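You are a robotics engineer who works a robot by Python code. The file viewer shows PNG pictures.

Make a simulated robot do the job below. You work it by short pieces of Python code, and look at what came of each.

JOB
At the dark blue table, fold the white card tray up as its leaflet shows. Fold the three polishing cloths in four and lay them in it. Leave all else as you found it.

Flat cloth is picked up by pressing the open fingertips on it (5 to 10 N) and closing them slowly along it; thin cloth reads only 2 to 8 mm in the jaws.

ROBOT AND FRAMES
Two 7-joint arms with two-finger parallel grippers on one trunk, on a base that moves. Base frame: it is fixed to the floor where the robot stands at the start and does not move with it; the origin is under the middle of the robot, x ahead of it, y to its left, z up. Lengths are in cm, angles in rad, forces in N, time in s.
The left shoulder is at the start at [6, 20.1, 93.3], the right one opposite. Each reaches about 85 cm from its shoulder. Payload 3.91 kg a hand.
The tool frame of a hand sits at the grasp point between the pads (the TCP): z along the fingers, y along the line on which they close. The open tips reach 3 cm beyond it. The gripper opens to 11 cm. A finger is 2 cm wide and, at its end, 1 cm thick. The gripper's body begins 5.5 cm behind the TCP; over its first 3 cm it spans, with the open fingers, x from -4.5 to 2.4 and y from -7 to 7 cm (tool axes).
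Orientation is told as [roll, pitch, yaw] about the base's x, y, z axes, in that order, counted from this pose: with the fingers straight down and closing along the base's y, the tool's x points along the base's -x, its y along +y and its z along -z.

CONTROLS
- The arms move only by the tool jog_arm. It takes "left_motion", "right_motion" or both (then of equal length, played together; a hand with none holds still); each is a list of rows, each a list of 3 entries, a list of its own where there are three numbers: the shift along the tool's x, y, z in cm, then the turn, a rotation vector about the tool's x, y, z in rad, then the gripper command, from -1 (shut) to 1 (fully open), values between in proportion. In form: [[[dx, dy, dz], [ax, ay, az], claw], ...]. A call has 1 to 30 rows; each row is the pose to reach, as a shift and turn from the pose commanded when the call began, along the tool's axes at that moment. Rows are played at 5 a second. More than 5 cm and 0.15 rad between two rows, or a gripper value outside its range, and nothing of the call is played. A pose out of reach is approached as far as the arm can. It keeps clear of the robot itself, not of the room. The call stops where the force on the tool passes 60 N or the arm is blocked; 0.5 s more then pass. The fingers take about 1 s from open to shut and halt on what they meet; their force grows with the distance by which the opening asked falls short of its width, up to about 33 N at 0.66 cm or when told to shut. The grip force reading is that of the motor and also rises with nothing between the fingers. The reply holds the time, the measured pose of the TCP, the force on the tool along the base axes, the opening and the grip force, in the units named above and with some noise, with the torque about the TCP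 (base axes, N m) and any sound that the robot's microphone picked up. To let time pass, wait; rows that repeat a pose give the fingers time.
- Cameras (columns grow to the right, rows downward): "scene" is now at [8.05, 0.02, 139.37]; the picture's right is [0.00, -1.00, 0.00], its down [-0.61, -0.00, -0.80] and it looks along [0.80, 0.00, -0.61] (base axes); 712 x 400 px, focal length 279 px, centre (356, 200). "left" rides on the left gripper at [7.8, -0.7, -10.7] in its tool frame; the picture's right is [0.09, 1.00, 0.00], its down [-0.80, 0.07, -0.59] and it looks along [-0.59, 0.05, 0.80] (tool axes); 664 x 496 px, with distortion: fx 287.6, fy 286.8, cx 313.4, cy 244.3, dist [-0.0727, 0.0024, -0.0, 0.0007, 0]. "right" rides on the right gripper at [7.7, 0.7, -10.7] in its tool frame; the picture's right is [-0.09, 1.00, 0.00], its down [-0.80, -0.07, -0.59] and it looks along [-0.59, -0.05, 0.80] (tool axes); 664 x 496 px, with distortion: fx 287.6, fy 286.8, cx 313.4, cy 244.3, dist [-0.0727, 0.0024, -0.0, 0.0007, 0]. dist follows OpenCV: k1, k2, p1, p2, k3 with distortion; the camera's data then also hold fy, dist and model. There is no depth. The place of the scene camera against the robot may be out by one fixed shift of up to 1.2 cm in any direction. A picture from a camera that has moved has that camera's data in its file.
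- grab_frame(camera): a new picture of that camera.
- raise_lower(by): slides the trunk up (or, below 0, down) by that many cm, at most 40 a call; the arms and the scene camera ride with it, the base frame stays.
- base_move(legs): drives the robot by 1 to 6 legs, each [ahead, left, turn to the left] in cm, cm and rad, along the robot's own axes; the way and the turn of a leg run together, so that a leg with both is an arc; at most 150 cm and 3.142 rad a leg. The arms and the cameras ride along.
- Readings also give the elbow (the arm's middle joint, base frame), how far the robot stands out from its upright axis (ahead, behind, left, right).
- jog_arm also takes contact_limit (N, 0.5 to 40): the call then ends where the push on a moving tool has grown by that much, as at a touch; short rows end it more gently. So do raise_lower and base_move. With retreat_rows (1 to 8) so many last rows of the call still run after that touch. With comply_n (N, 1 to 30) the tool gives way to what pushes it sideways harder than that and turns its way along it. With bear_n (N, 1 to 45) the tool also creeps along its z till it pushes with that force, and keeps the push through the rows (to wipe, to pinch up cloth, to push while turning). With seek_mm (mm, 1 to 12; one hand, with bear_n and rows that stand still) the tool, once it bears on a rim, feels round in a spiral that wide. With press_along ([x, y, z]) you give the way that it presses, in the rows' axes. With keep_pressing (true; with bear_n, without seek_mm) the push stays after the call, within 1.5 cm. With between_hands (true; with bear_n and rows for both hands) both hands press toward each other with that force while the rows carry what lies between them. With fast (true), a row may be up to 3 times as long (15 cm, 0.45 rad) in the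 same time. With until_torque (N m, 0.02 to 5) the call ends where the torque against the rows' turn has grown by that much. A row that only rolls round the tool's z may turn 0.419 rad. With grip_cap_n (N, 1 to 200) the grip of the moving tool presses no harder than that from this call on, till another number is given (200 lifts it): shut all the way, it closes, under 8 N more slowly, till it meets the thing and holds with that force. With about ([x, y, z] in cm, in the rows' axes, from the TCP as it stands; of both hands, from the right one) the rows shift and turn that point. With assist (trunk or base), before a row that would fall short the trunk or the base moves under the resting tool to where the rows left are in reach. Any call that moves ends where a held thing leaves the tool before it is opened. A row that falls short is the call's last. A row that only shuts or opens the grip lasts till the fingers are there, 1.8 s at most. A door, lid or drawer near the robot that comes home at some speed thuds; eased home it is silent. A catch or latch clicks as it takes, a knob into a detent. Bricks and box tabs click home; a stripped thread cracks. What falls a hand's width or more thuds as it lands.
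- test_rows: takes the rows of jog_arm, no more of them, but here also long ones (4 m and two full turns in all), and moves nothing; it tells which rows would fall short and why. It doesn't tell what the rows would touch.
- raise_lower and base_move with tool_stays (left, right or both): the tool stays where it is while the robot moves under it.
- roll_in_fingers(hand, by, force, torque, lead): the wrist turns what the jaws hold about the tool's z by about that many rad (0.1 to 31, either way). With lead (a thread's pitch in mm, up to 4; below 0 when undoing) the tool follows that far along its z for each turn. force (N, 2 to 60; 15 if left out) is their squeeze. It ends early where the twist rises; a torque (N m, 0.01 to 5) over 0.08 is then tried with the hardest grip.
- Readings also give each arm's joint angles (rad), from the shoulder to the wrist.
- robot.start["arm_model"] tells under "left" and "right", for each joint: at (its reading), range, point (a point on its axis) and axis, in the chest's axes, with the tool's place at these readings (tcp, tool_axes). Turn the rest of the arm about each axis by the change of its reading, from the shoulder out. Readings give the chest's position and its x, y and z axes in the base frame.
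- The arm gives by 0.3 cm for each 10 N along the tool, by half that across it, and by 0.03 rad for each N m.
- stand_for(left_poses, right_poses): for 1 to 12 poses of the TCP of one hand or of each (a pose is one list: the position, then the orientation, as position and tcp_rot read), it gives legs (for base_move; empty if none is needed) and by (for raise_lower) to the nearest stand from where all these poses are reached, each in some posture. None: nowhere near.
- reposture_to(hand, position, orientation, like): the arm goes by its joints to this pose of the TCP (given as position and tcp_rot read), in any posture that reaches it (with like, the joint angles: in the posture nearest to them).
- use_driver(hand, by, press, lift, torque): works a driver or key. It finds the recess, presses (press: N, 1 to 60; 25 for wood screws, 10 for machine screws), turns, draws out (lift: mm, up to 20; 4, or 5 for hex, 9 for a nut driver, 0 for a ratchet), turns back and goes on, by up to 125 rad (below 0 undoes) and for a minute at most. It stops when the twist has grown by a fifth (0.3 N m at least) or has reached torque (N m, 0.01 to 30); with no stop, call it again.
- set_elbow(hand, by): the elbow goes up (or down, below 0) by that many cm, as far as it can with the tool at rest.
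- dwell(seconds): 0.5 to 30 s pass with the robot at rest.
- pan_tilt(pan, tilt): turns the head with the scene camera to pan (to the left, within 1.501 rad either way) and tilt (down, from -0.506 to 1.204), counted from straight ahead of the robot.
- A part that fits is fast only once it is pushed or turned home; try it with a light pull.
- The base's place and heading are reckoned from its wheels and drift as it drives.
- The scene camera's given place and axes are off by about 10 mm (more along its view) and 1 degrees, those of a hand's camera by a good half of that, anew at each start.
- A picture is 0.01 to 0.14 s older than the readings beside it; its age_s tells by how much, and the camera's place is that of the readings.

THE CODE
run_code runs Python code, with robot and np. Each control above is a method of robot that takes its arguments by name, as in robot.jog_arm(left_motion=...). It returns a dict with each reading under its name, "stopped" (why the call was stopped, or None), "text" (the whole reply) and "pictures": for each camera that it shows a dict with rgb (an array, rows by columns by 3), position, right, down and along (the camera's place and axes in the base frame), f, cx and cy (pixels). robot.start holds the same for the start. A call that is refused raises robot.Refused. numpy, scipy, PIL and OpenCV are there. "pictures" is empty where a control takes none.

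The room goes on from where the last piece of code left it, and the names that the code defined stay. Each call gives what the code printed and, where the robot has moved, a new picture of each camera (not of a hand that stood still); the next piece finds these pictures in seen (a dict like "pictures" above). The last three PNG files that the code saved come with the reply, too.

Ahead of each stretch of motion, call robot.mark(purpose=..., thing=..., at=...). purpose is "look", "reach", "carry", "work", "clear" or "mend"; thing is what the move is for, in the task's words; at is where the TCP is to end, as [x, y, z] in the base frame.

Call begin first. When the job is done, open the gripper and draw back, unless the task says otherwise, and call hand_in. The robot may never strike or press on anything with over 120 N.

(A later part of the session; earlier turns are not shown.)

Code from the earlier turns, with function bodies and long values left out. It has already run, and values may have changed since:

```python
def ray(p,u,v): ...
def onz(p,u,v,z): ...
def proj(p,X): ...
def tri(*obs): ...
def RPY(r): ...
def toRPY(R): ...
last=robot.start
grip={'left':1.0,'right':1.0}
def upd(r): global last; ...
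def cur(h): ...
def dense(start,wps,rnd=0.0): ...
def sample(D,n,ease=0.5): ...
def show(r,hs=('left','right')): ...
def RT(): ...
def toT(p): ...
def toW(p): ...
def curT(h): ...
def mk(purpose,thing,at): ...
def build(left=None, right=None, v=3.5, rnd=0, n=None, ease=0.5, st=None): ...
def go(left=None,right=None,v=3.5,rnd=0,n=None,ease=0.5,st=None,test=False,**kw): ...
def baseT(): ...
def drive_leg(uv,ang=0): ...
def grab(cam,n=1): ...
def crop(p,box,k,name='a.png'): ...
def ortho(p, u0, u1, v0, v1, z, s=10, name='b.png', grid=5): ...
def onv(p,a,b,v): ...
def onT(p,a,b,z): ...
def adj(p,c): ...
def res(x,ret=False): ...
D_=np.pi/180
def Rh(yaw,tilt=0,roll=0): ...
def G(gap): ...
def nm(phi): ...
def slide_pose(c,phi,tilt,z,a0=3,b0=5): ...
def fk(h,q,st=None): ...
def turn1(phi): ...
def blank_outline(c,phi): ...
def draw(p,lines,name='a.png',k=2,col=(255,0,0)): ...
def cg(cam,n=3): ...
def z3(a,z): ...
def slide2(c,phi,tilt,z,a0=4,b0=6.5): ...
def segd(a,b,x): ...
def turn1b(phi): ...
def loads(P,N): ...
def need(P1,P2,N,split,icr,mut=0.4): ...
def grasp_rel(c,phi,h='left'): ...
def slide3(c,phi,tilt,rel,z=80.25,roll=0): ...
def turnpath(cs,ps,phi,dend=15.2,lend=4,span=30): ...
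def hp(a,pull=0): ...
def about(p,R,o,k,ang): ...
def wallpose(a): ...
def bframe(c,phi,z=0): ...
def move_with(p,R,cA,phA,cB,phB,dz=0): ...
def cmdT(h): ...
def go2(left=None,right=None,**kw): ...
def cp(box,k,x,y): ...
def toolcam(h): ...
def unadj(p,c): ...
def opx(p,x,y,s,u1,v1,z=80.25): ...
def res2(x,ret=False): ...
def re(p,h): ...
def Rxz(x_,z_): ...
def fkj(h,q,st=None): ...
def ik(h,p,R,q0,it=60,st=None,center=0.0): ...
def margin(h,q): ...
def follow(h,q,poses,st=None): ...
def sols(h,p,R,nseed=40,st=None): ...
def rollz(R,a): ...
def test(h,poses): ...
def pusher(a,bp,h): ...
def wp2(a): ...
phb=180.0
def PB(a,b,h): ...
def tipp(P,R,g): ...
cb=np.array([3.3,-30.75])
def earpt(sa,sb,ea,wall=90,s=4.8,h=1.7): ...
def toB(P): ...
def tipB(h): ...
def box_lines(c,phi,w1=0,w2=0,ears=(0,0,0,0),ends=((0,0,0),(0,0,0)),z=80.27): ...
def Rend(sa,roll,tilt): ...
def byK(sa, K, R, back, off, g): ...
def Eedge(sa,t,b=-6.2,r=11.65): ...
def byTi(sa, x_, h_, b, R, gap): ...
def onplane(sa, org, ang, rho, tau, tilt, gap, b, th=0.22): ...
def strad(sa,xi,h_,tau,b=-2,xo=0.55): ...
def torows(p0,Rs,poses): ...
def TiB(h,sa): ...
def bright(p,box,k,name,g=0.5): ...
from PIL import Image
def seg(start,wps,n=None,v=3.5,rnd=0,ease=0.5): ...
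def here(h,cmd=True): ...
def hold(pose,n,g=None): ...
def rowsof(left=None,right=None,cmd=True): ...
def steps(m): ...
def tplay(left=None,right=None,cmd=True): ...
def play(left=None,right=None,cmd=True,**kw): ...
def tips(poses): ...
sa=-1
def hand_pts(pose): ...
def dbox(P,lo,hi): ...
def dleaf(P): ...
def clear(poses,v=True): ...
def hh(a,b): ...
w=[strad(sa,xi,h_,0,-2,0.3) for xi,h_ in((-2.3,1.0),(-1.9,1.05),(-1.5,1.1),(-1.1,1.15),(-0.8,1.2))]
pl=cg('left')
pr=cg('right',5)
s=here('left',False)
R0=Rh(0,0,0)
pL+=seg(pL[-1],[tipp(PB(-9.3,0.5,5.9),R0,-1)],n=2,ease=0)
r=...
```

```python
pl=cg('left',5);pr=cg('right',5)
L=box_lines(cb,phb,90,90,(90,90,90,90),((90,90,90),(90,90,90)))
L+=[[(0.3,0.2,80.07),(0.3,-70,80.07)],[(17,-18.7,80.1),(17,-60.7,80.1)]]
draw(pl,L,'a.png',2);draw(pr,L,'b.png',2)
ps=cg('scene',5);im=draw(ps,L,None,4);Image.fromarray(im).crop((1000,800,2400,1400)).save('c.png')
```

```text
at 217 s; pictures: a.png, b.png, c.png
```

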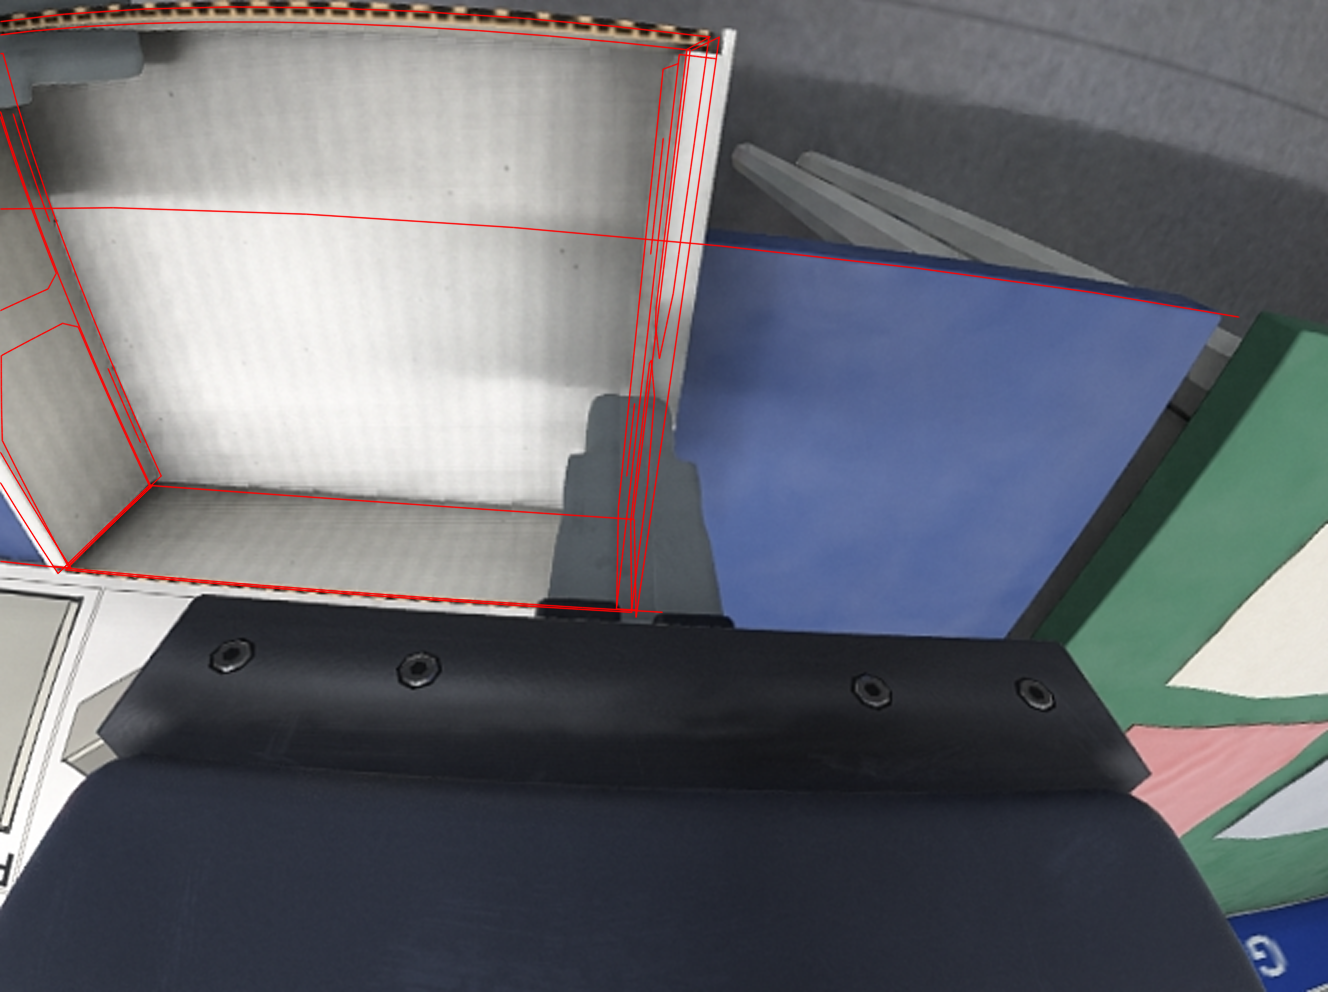

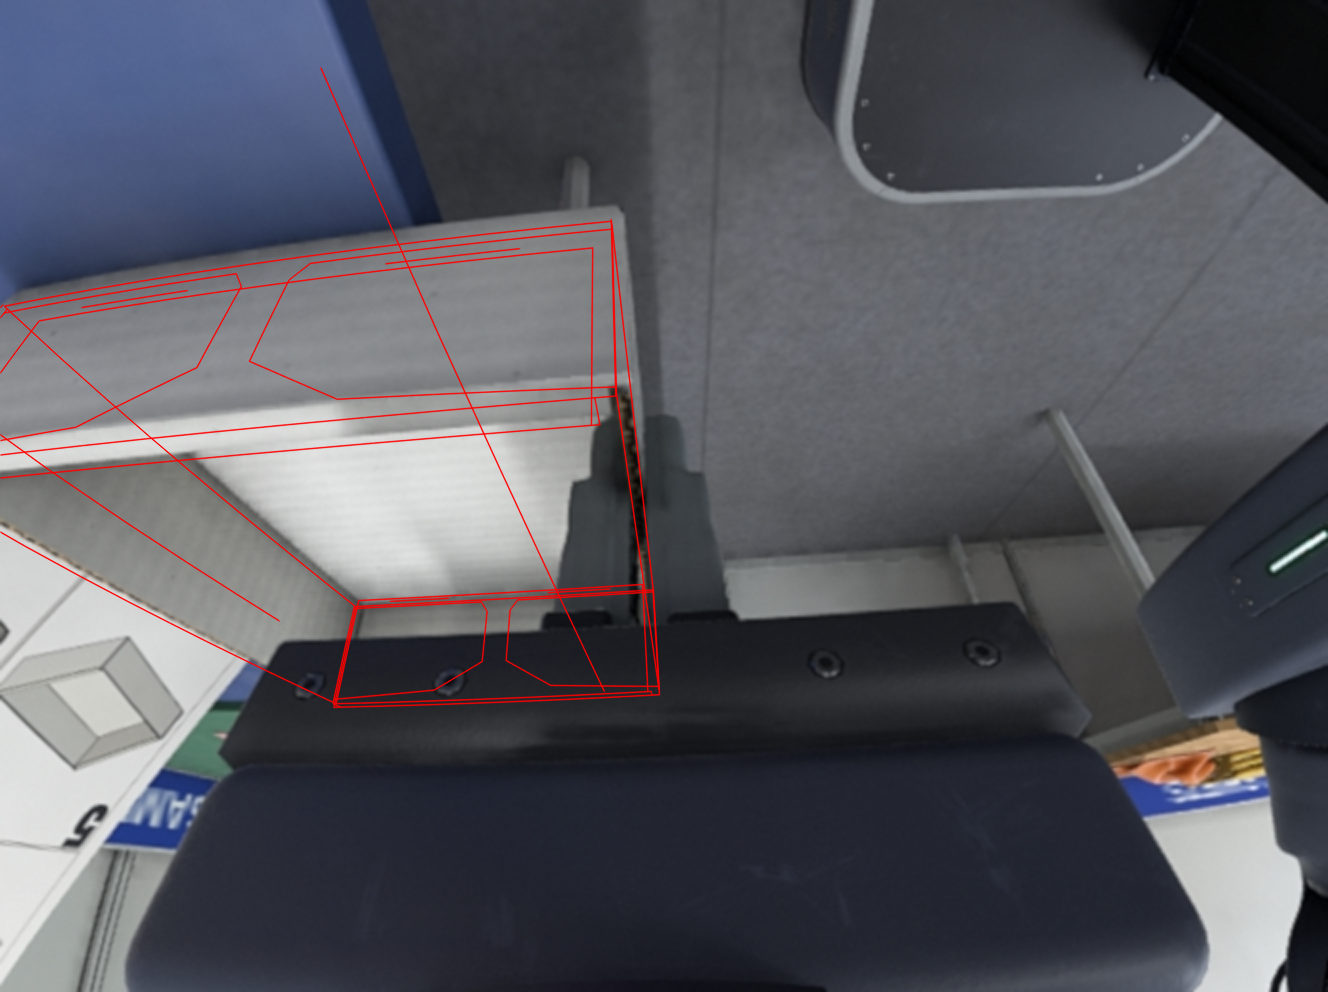

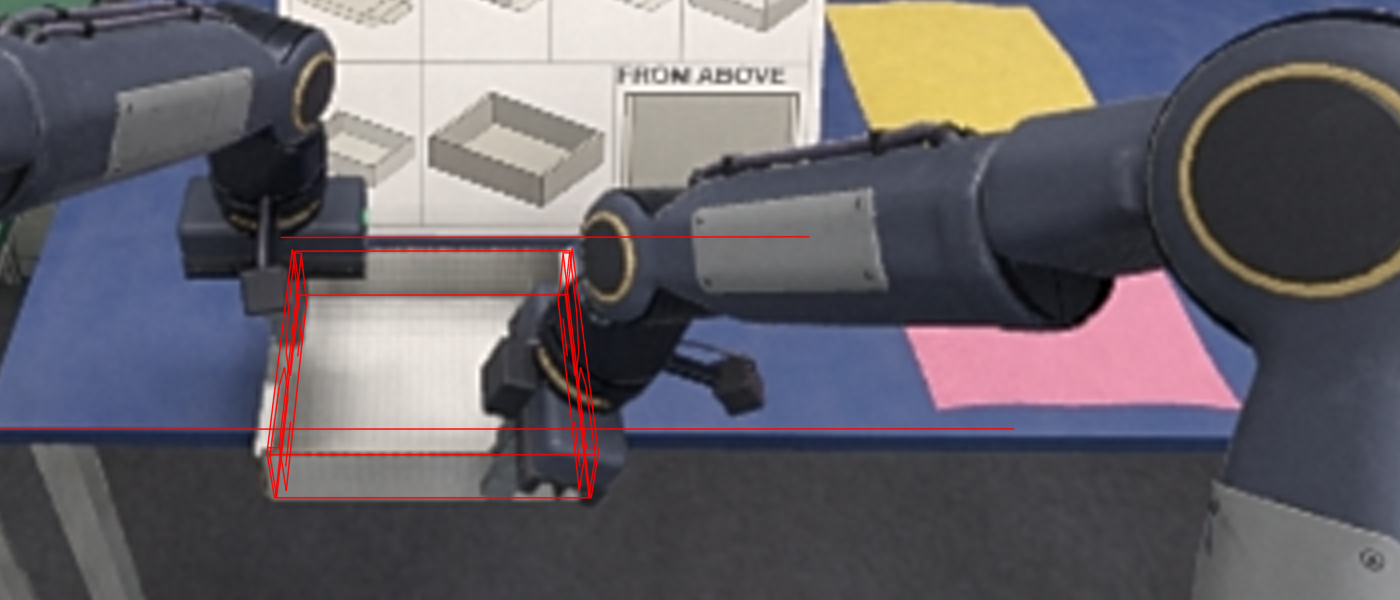

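```python
ZT=80.07
RL=Rh(-90,0);RR=Rh(90,0)
sl=here('left');sr=here('right')
pL=seg(sl,[(sl[0]+[0,0,4.0],sl[1],-1),(np.array([1,-35.3,95.0]),RL,G(4))],rnd=1.5,v=3.6)
d=np.array([5.2,-17.5,0])
pR=hold(sr,3)+seg(sr,[(sr[0]+[0.3,-1,0.9],sr[1],-1),(sr[0]+d+[-0.3,1,0.9],sr[1],-1),(sr[0]+d+[0,0,0.0],sr[1],-1)],rnd=0.6,n=14,ease=0.8)
n=max(len(pL),len(pR));print(len(pL),len(pR))
clear(pL);clear(pR);print('hand-hand',min(hh(pL[min(i,len(pL)-1)],pR[min(i,len(pR)-1)]) for i in range(n)))
if tplay(left=pL,right=pR):
    mk('carry','white card tray (set fully on the table)',pR[-1][0])
    r=play(left=pL,right=pR)
    cb=np.array([3.2,-30.75])+d[:2]
    L=box_lines(cb,phb,90,90,(90,90,90,90),((90,90,90),(90,90,90)))+[[(0.3,0.2,80.07),(0.3,-70,80.07)],[(17,-18.7,80.1),(17,-60.7,80.1)]]
    pl=cg('left',3);pr=cg('right',3);draw(pl,L,'a.png',2);draw(pr,L,'b.png',2)
```

```text
16 17
body-table 15.5  fingers-table 7.0  leaflet 13.8 [0 0 0]
body-table 9.1  fingers-table 1.6  leaflet 12.8 [ 0 16 16]
hand-hand 4.461621692012214
{'left_motion': (17, np.float64(2.03), np.float64(0.135)), 'right_motion': (17, np.float64(1.94), np.float64(0.0))}
every row is in reach
t 220.8 stopped: None
  left T [  0.961 -35.327  94.69 ] rpyT [-0.002  0.002 -1.575] F [0.316 0.015 0.   ] gap 4.09 0.1 q [-0.356, 0.974, 0.325, 1.192, -0.59, 1.269, -0.75]
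  right T [  0.455 -53.525  84.87 ] rpyT [ 0.005 -0.351  1.57 ] F [0.039 0.508 1.2  ] gap 0.21 32.9 q [0.309, 0.766, 0.185, 1.531, -0.171, 0.864, -1.632]
  > left joints allow a turn about the tool's z of: [2.443, -4.538]
  > right joints allow a turn about the tool's z of: [5.411, -1.92]
at 221 s; pictures: scene, right, left, a.png, b.png
```

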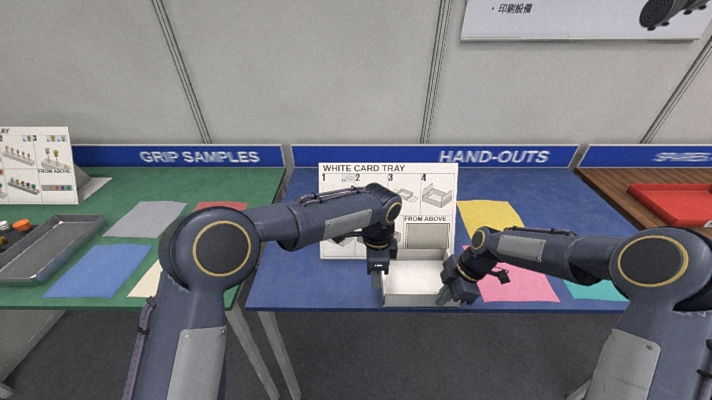

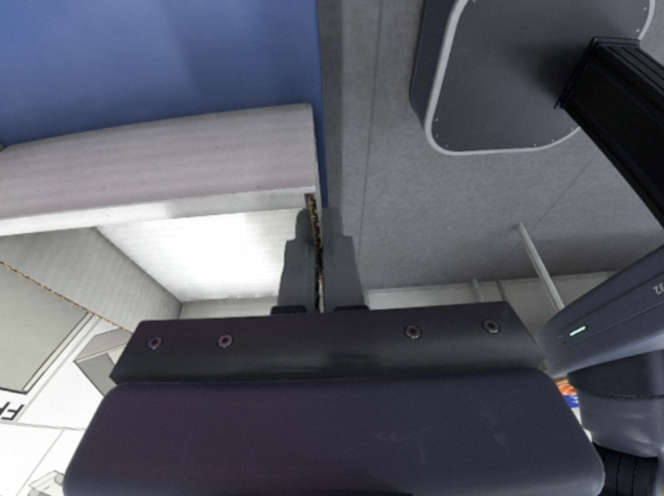

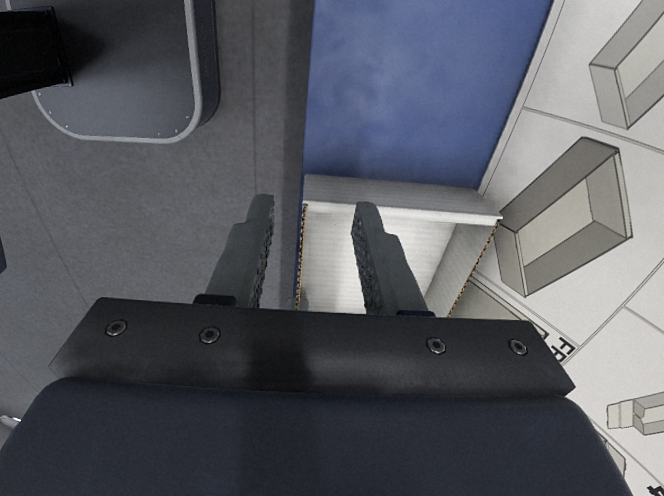

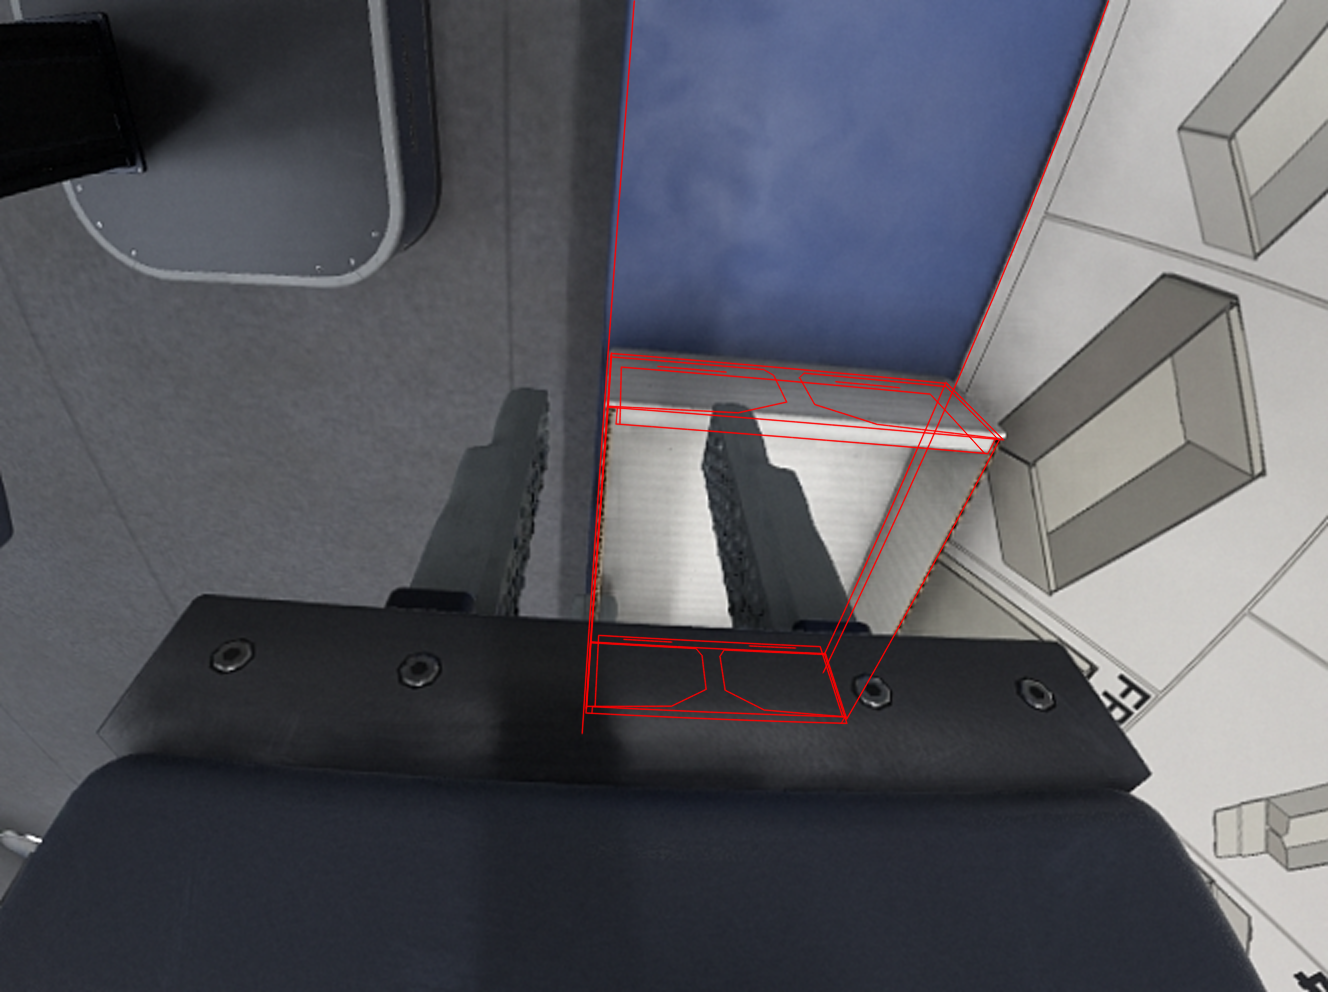

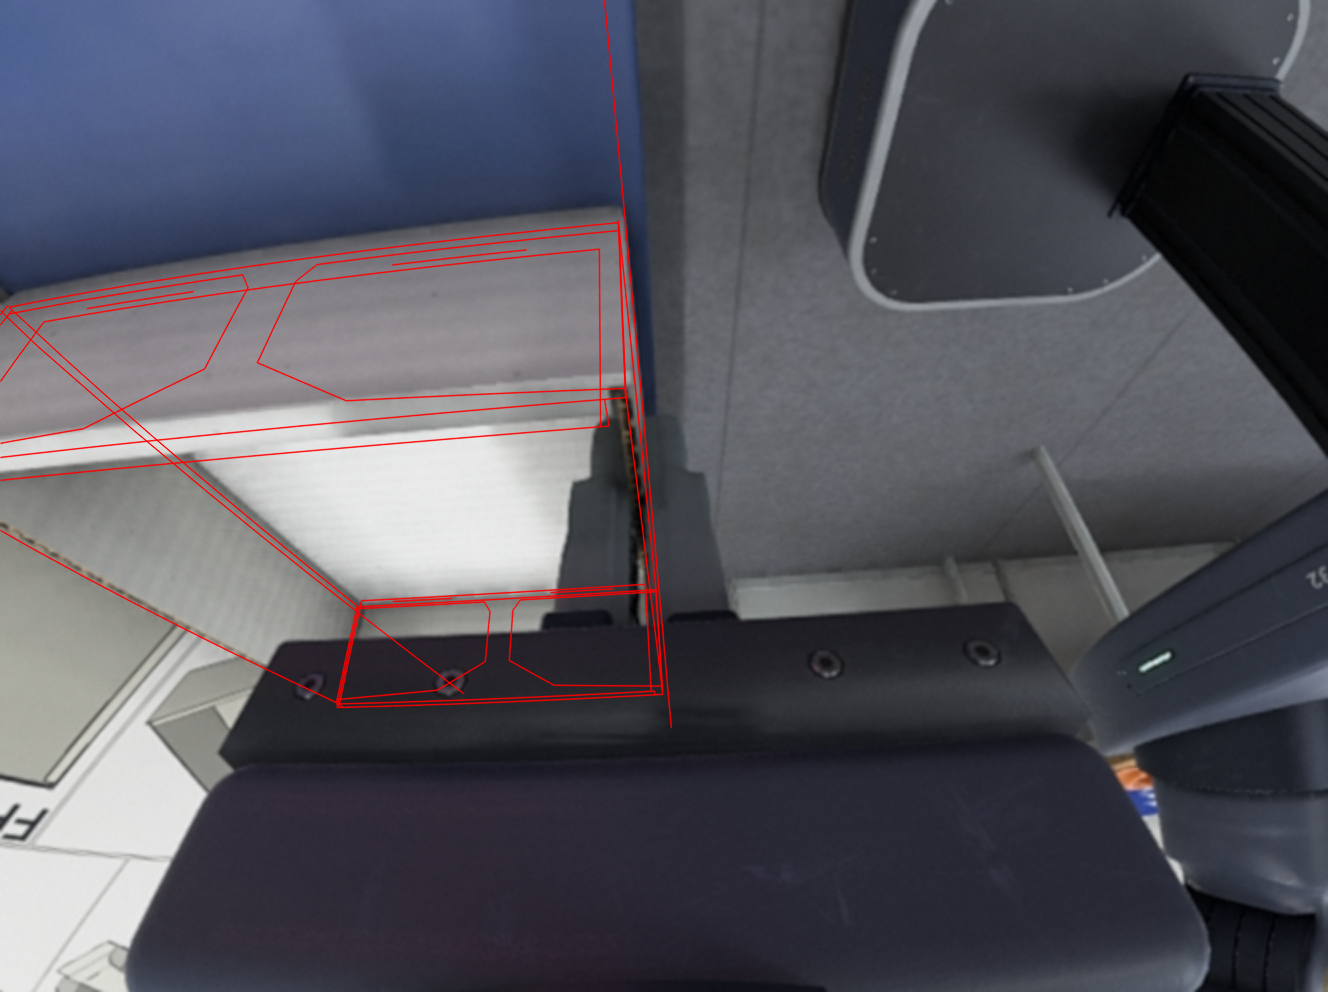

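```python
sr=here('right')
pR=hold(sr,2,G(4))
pR+=seg(pR[-1],[(sr[0]+[0,0,5.5],Rh(90,14),G(4)),(np.array([1,-50.0,94.7]),RR,G(4))],rnd=1.5,v=3.4)
tips(pR)
print('hand-hand',min(hh(x,here('left')) for x in pR))
if tplay(right=pR):
    mk('clear','white card tray',pR[-1][0])
    r=play(right=pR)
    if r['stopped'] is None:
        b0=baseT();print(b0)
        mk('reach','teal polishing cloth',np.array([13,-109.2,94.7]))
        r=upd(robot.base_move(legs=[drive_leg([-40,-90],0)]));show(r);print(baseT())
```

```text
[ 4.2 -8.   1.8] 4.0 | [ 4.2 -8.   1.8] 4.0 | [ 4.4 -8.   3.8] 4.0 | [ 4.4 -7.9  6.7] 4.0 | [ 3.5 -7.7  8.8] 4.0 | [ 2.4 -7.5 10.4] 4.0 | [ 1.8 -7.4 11.4] 4.0 | 
hand-hand 5.428630562187965
{'right_motion': (7, np.float64(2.97), np.float64(0.098))}
every row is in reach
t 223.3 stopped: None
  right T [  1.041 -49.95   94.65 ] rpyT [-0.002  0.002  1.57 ] F [ 0.578 -0.162 -0.5  ] gap 4.01 0.0 q [-0.082, 0.637, 0.042, 1.489, -0.424, 1.094, -1.241]
  > right joints allow a turn about the tool's z of: [5.236, -1.92]
(array([-51.999, -30.832]), 0.0020000000000000018)
t 226.8 stopped: None
  left T [ 13.424 -94.478  94.71 ] rpyT [-0.002  0.    -1.573] F [ 0.262 -0.177 -0.3  ] gap 4.09 0.0 q [-0.354, 0.972, 0.325, 1.194, -0.59, 1.267, -0.75]
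  right T [  13.423 -109.131   94.68 ] rpyT [-0.002  0.     1.572] F [ 0.273  0.235 -0.1  ] gap 4.01 0.0 q [-0.082, 0.635, 0.044, 1.491, -0.424, 1.094, -1.241]
(array([-39.292, -90.3  ]), 0.0)
at 227 s; pictures: scene, right, left
```

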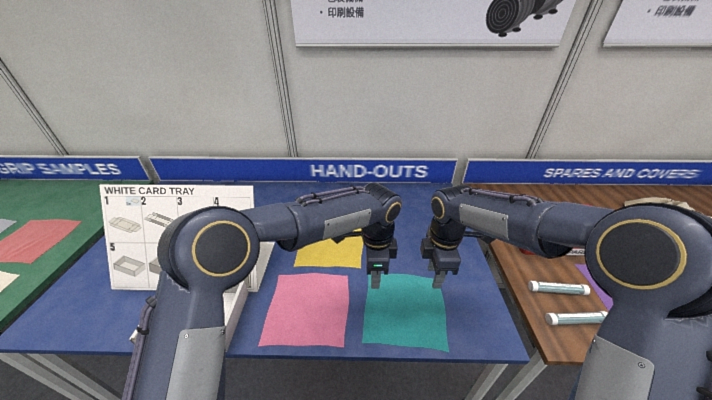

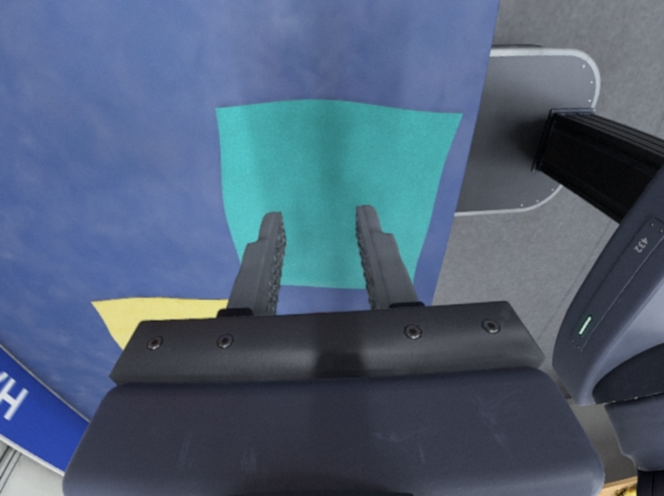

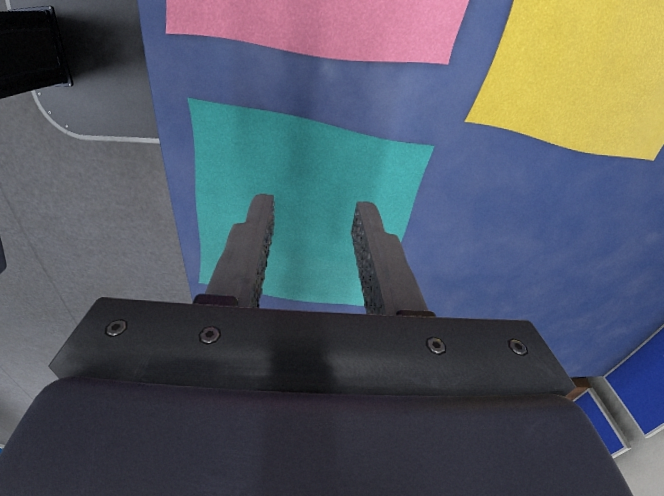

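```python
pl=cg('left',6);pr=cg('right',6);ps=cg('scene',6)
A=ortho(pl,-3,30,-118,-85,ZT+0.1,s=22,name=None);B=ortho(pr,-3,30,-118,-85,ZT+0.1,s=22,name=None)
Image.fromarray(np.hstack([A,B])).save('a.png')
ortho(ps,-3,52,-120,-55,ZT+0.1,s=16,name='b.png')
crop(pl,(150,0,500,220),5,'c.png')
```

```text
at 227 s; pictures: a.png, b.png, c.png
```

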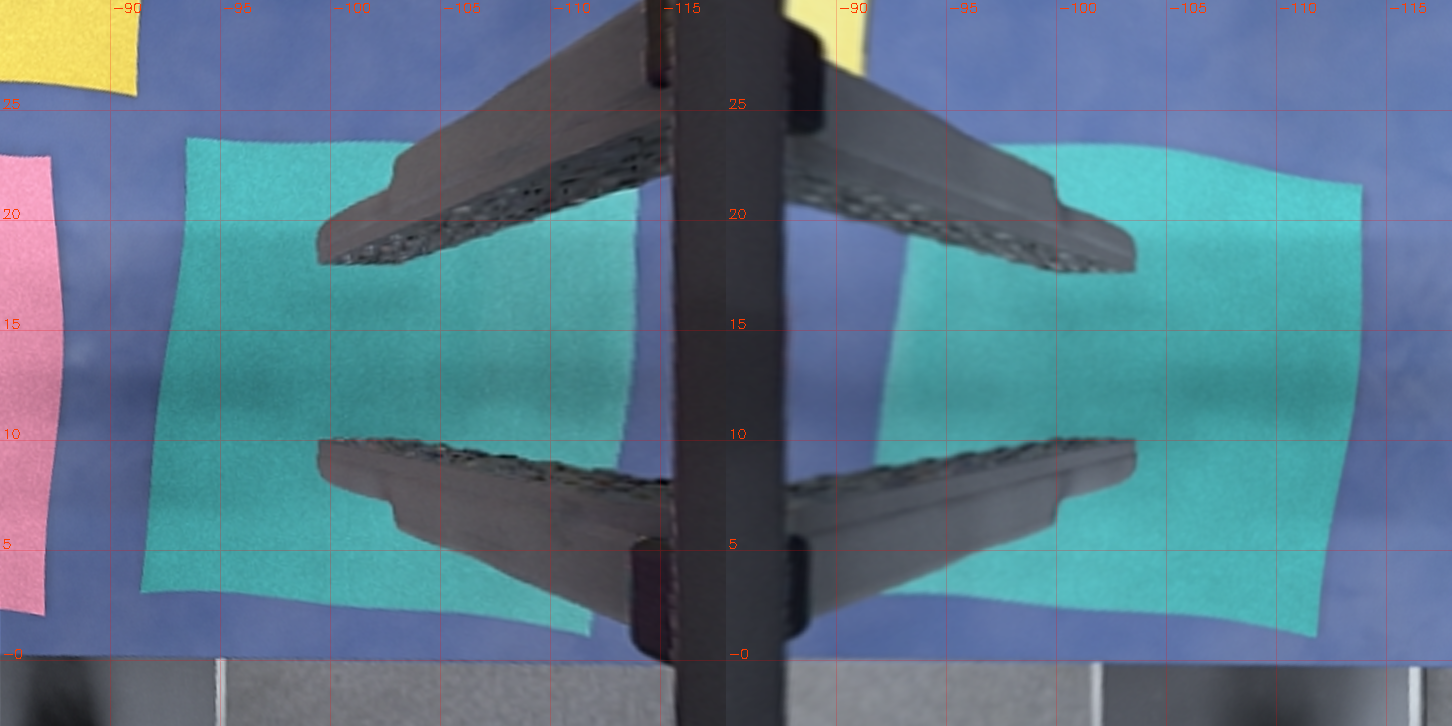

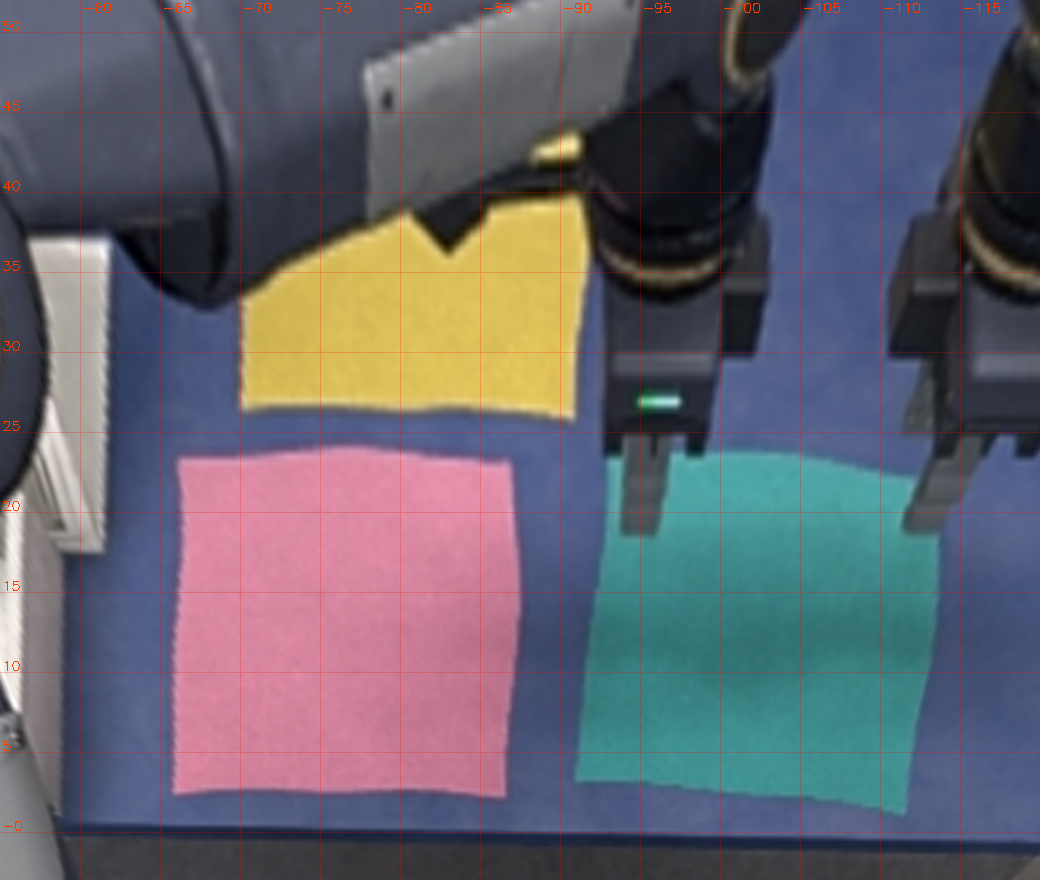

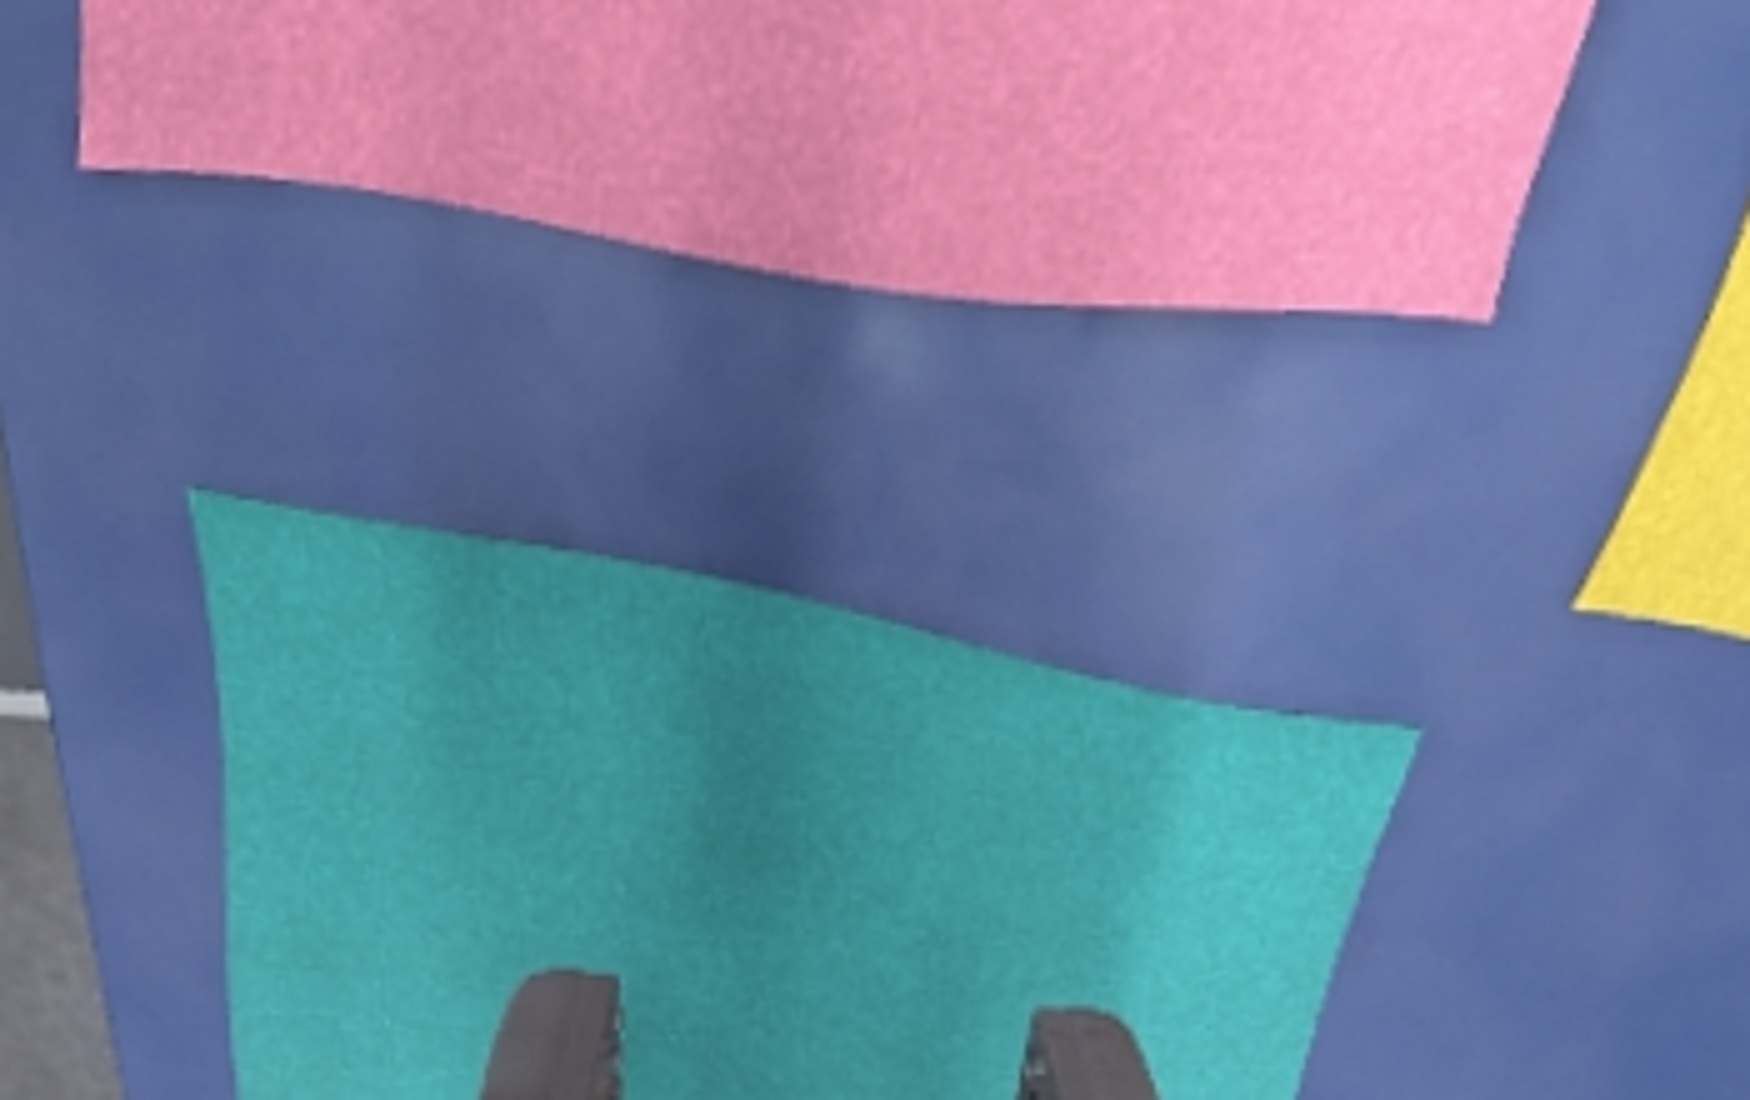

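```python
def evec(yaw): return np.array([np.cos(yaw*D_),np.sin(yaw*D_),0]),np.array([-np.sin(yaw*D_),np.cos(yaw*D_),0])
yw=-5.7;e1,e2=evec(yw);c0=np.array([12.55,-102.65,ZT])
PLp=c0+7*e2;PRp=c0-7*e2
RL=Rh(-90+yw,0);RR=Rh(90+yw,0);up=np.array([0,0,1.0])
pL=seg(here('left'),[tipp(PLp+0.7*up,RL,G(4))],n=7,ease=0.8);pR=seg(here('right'),[tipp(PRp+0.7*up,RR,G(4))],n=7,ease=0.8)
def pinch_rows(g0,n0=3,step=0.5):
    gs=[g0]*n0+list(np.arange(g0-step,0.6,-step))+[0,0]
    return [[[0,0,0],[0,0,0],float(G(g))] for g in gs]
if tplay(left=pL,right=pR):
    mk('reach','teal polishing cloth',pL[-1][0])
    r=play(left=pL,right=pR)
    if r['stopped'] is None:
        mk('work','teal polishing cloth (pinch up its middle line)',pL[-1][0]-0.6*up)
        rows=pinch_rows(4)
        r=upd(robot.jog_arm(left_motion=rows,right_motion=rows,bear_n=7));show(r);grip['left']=grip['right']=-1
```

```text
{'left_motion': (7, np.float64(2.27), np.float64(0.02)), 'right_motion': (7, np.float64(2.28), np.float64(0.021))}
every row is in reach
t 228.5 stopped: None
  left T [ 13.275 -95.714  83.75 ] rpyT [-0.003 -0.003 -1.666] F [ 0.112 -0.343  0.1  ] gap 4.09 0.1 q [-0.328, 1.148, 0.281, 1.241, -0.663, 1.051, -0.782]
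  right T [  11.827 -109.639   83.7  ] rpyT [ 0.003 -0.002  1.476] F [ 0.22   0.042 -0.3  ] gap 4.01 0.0 q [-0.037, 0.787, -0.024, 1.621, -0.471, 0.799, -1.11]
  > left joints allow a turn about the tool's z of: [2.443, -4.712]
  > right joints allow a turn about the tool's z of: [5.236, -2.269]
t 237.7 stopped: None
  left T [ 13.289 -95.739  83.13 ] rpyT [ 0.005  0.    -1.668] F [-0.532 -0.786  5.6  ] gap 0.88 3.8 q [-0.332, 1.161, 0.272, 1.241, -0.67, 1.035, -0.777]
  right T [  11.916 -109.581   83.1  ] rpyT [-0.003  0.     1.474] F [-1.071 -0.116  9.5  ] gap 0.23 15.0 q [-0.038, 0.803, -0.03, 1.621, -0.48, 0.778, -1.1]
  > left joints allow a turn about the tool's z of: [2.443, -4.712]
  > right joints allow a turn about the tool's z of: [5.236, -2.269]
at 238 s; pictures: scene, right, left
```

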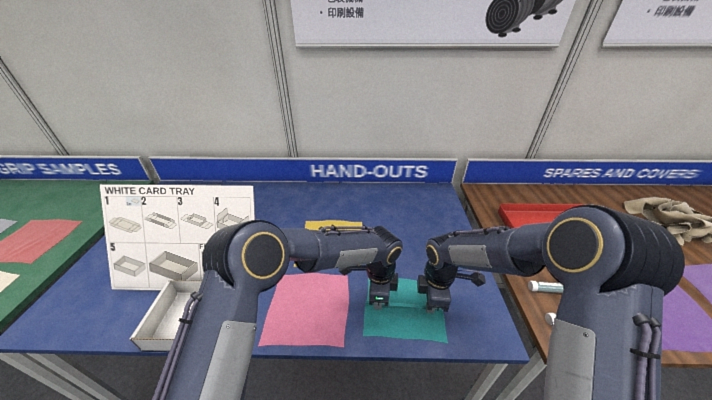

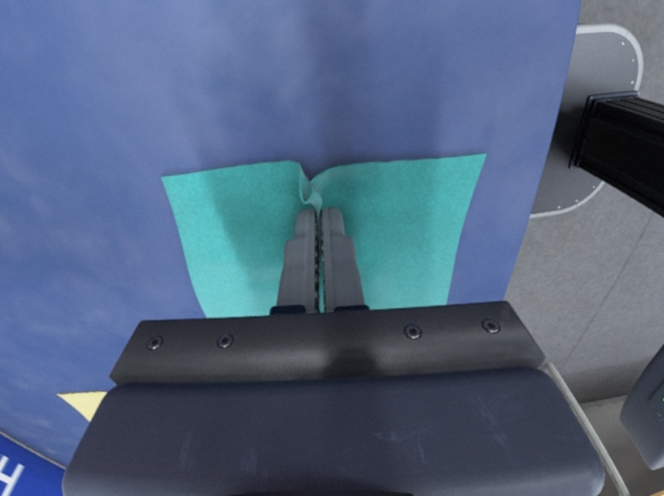

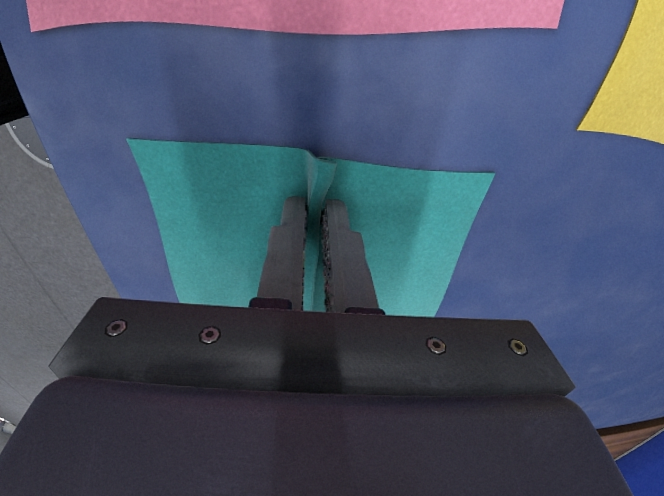

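```python
r=robot.grab_frame(camera='left');print(r['text'])
pl=cg('left',6);pr=cg('right',6)
crop(pl,(240,120,400,320),6,'a.png');crop(pr,(240,120,400,320),6,'b.png')
```

```text
taken
at 238 s; pictures: a.png, b.png
```

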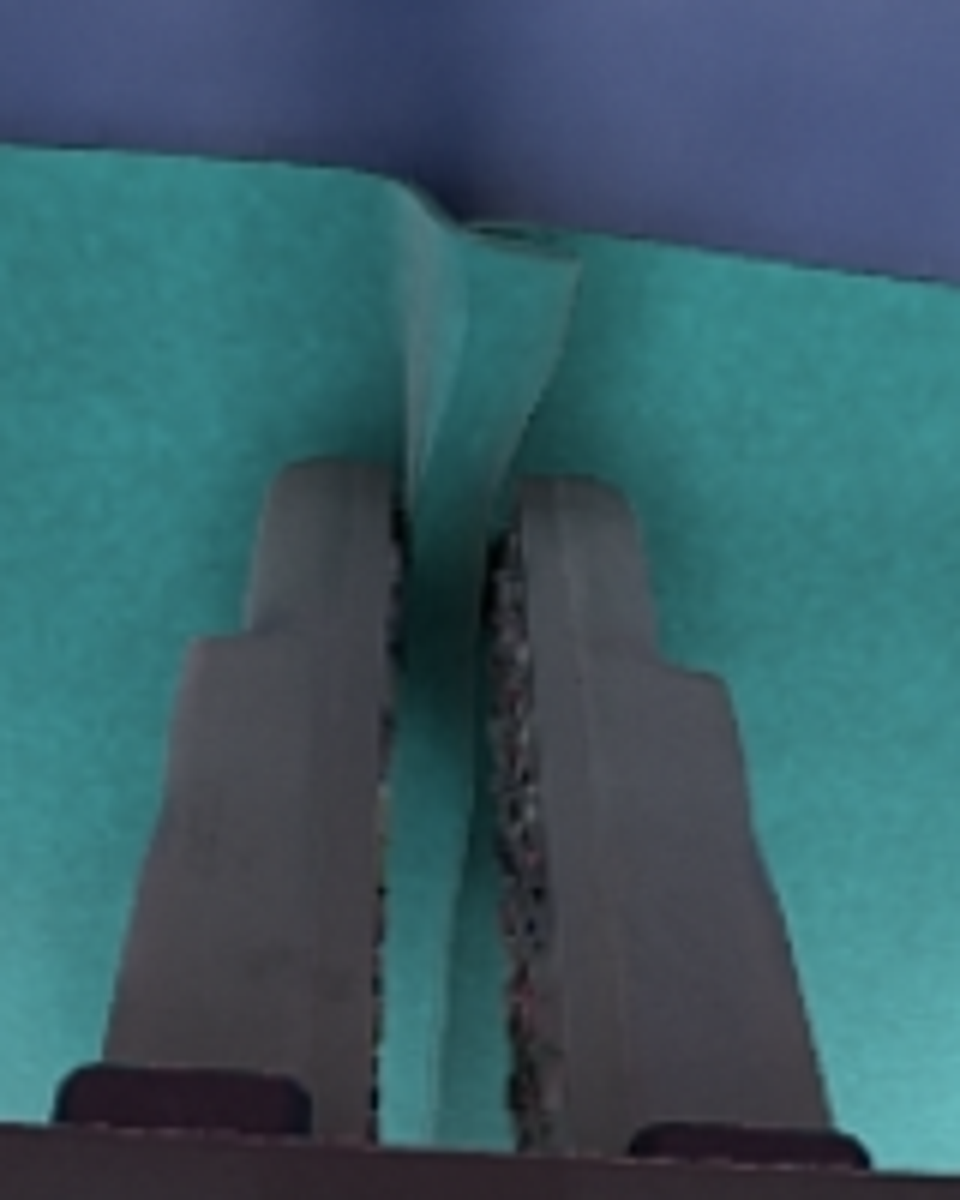

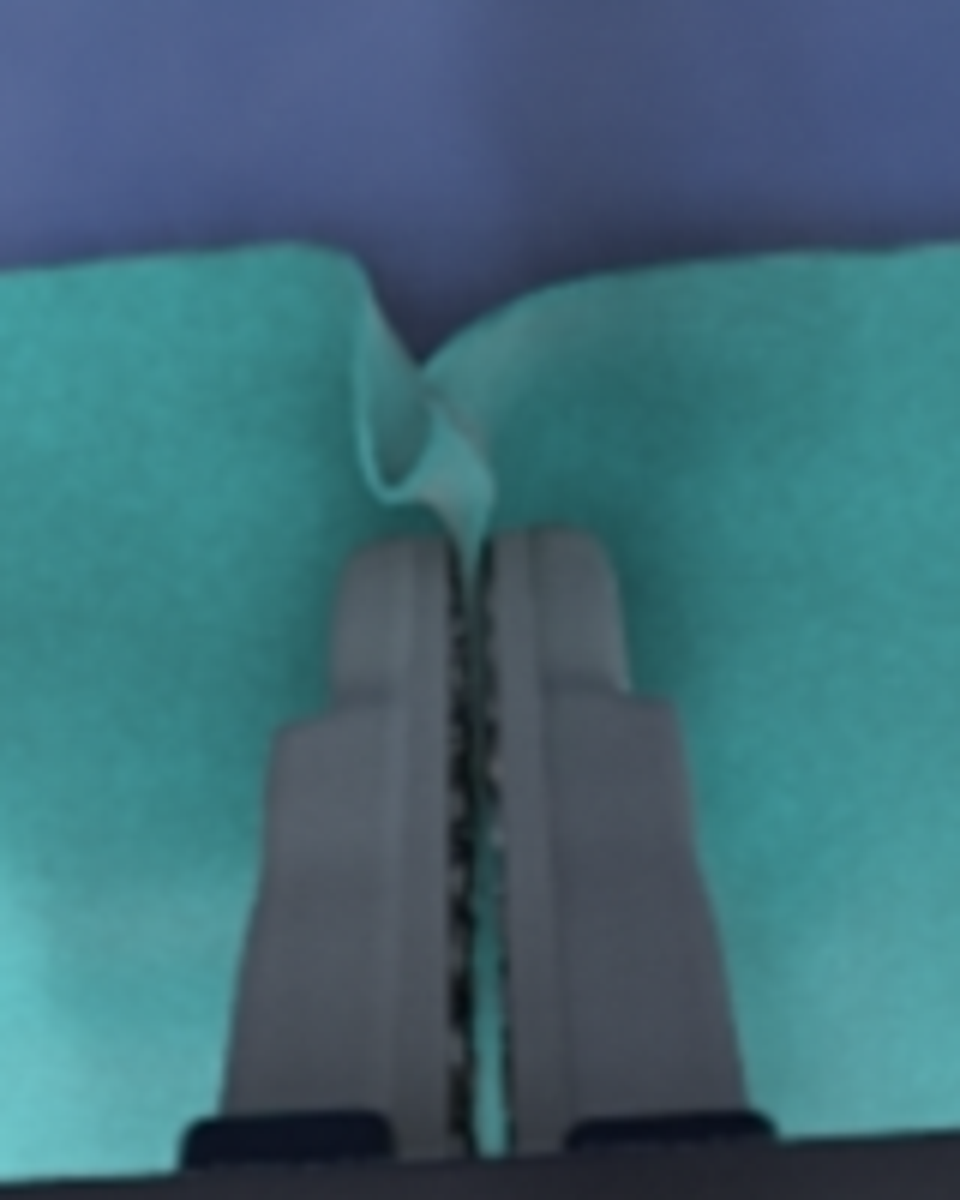

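```python
r=upd(robot.dwell(seconds=0.5));show(r)
pl=cg('left',4);crop(pl,(240,120,400,320),5,'a.png')
```

```text
t 238.2 stopped: None
  left T [ 13.289 -95.739  83.13 ] rpyT [ 0.005  0.    -1.668] F [-0.82  -0.705  6.4  ] gap 0.88 3.8 q [-0.332, 1.161, 0.272, 1.241, -0.67, 1.033, -0.777]
  right T [  11.916 -109.581   83.11 ] rpyT [-0.003  0.     1.474] F [-0.782 -0.196  8.4  ] gap 0.23 15.0 q [-0.038, 0.803, -0.03, 1.62, -0.478, 0.78, -1.101]
at 238 s; pictures: scene, a.png
```

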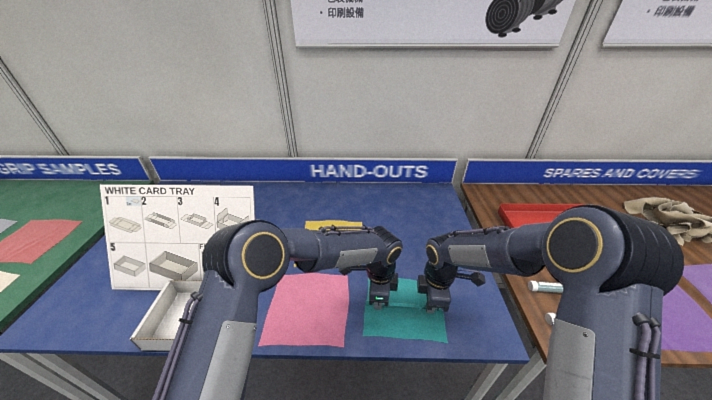

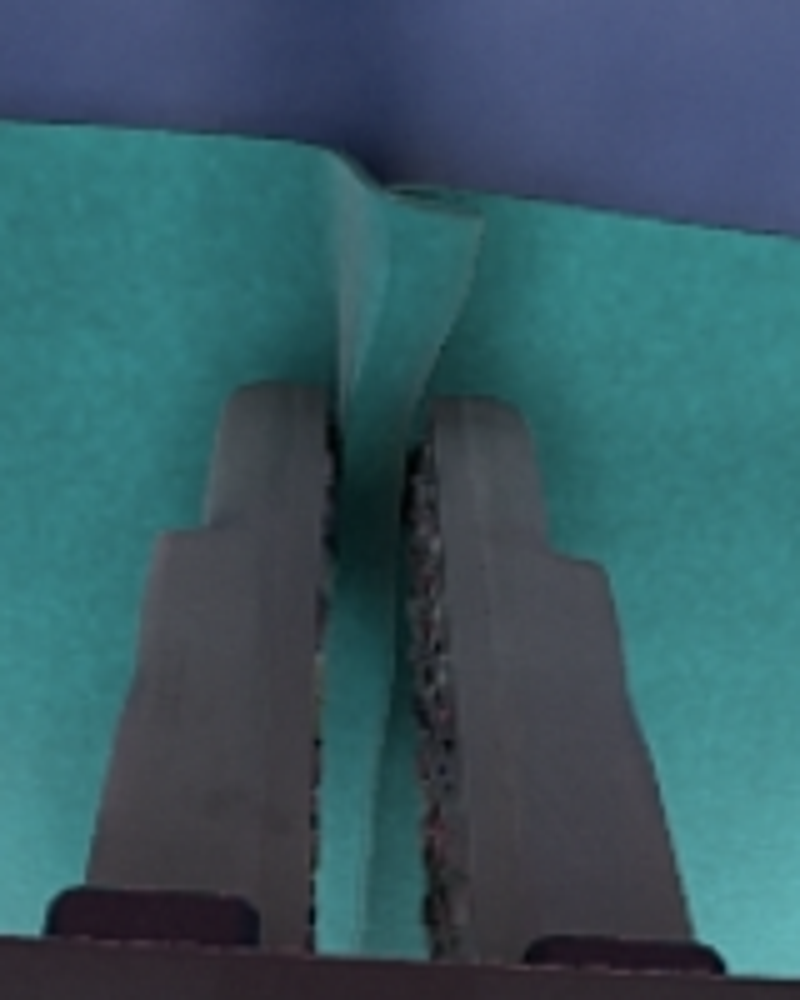

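```python
rows=[[[0,0,0],[0,0,0],-1]]
r=upd(robot.jog_arm(left_motion=rows,right_motion=rows));show(r)
pl=cg('left',4);crop(pl,(240,120,400,320),5,'a.png')
```

```text
t 238.5 stopped: None
  left T [ 13.299 -95.741  83.13 ] rpyT [ 0.005  0.    -1.668] F [-0.767 -0.512  6.4  ] gap 0.88 3.9 q [-0.332, 1.161, 0.272, 1.241, -0.67, 1.033, -0.778]
  right T [  11.916 -109.581   83.11 ] rpyT [-0.003  0.     1.474] F [-0.782 -0.196  8.5  ] gap 0.23 15.5 q [-0.038, 0.803, -0.03, 1.62, -0.478, 0.78, -1.101]
  > left joints allow a turn about the tool's z of: [2.443, -4.712]
  > right joints allow a turn about the tool's z of: [5.236, -2.269]
at 239 s; pictures: scene, a.png
```

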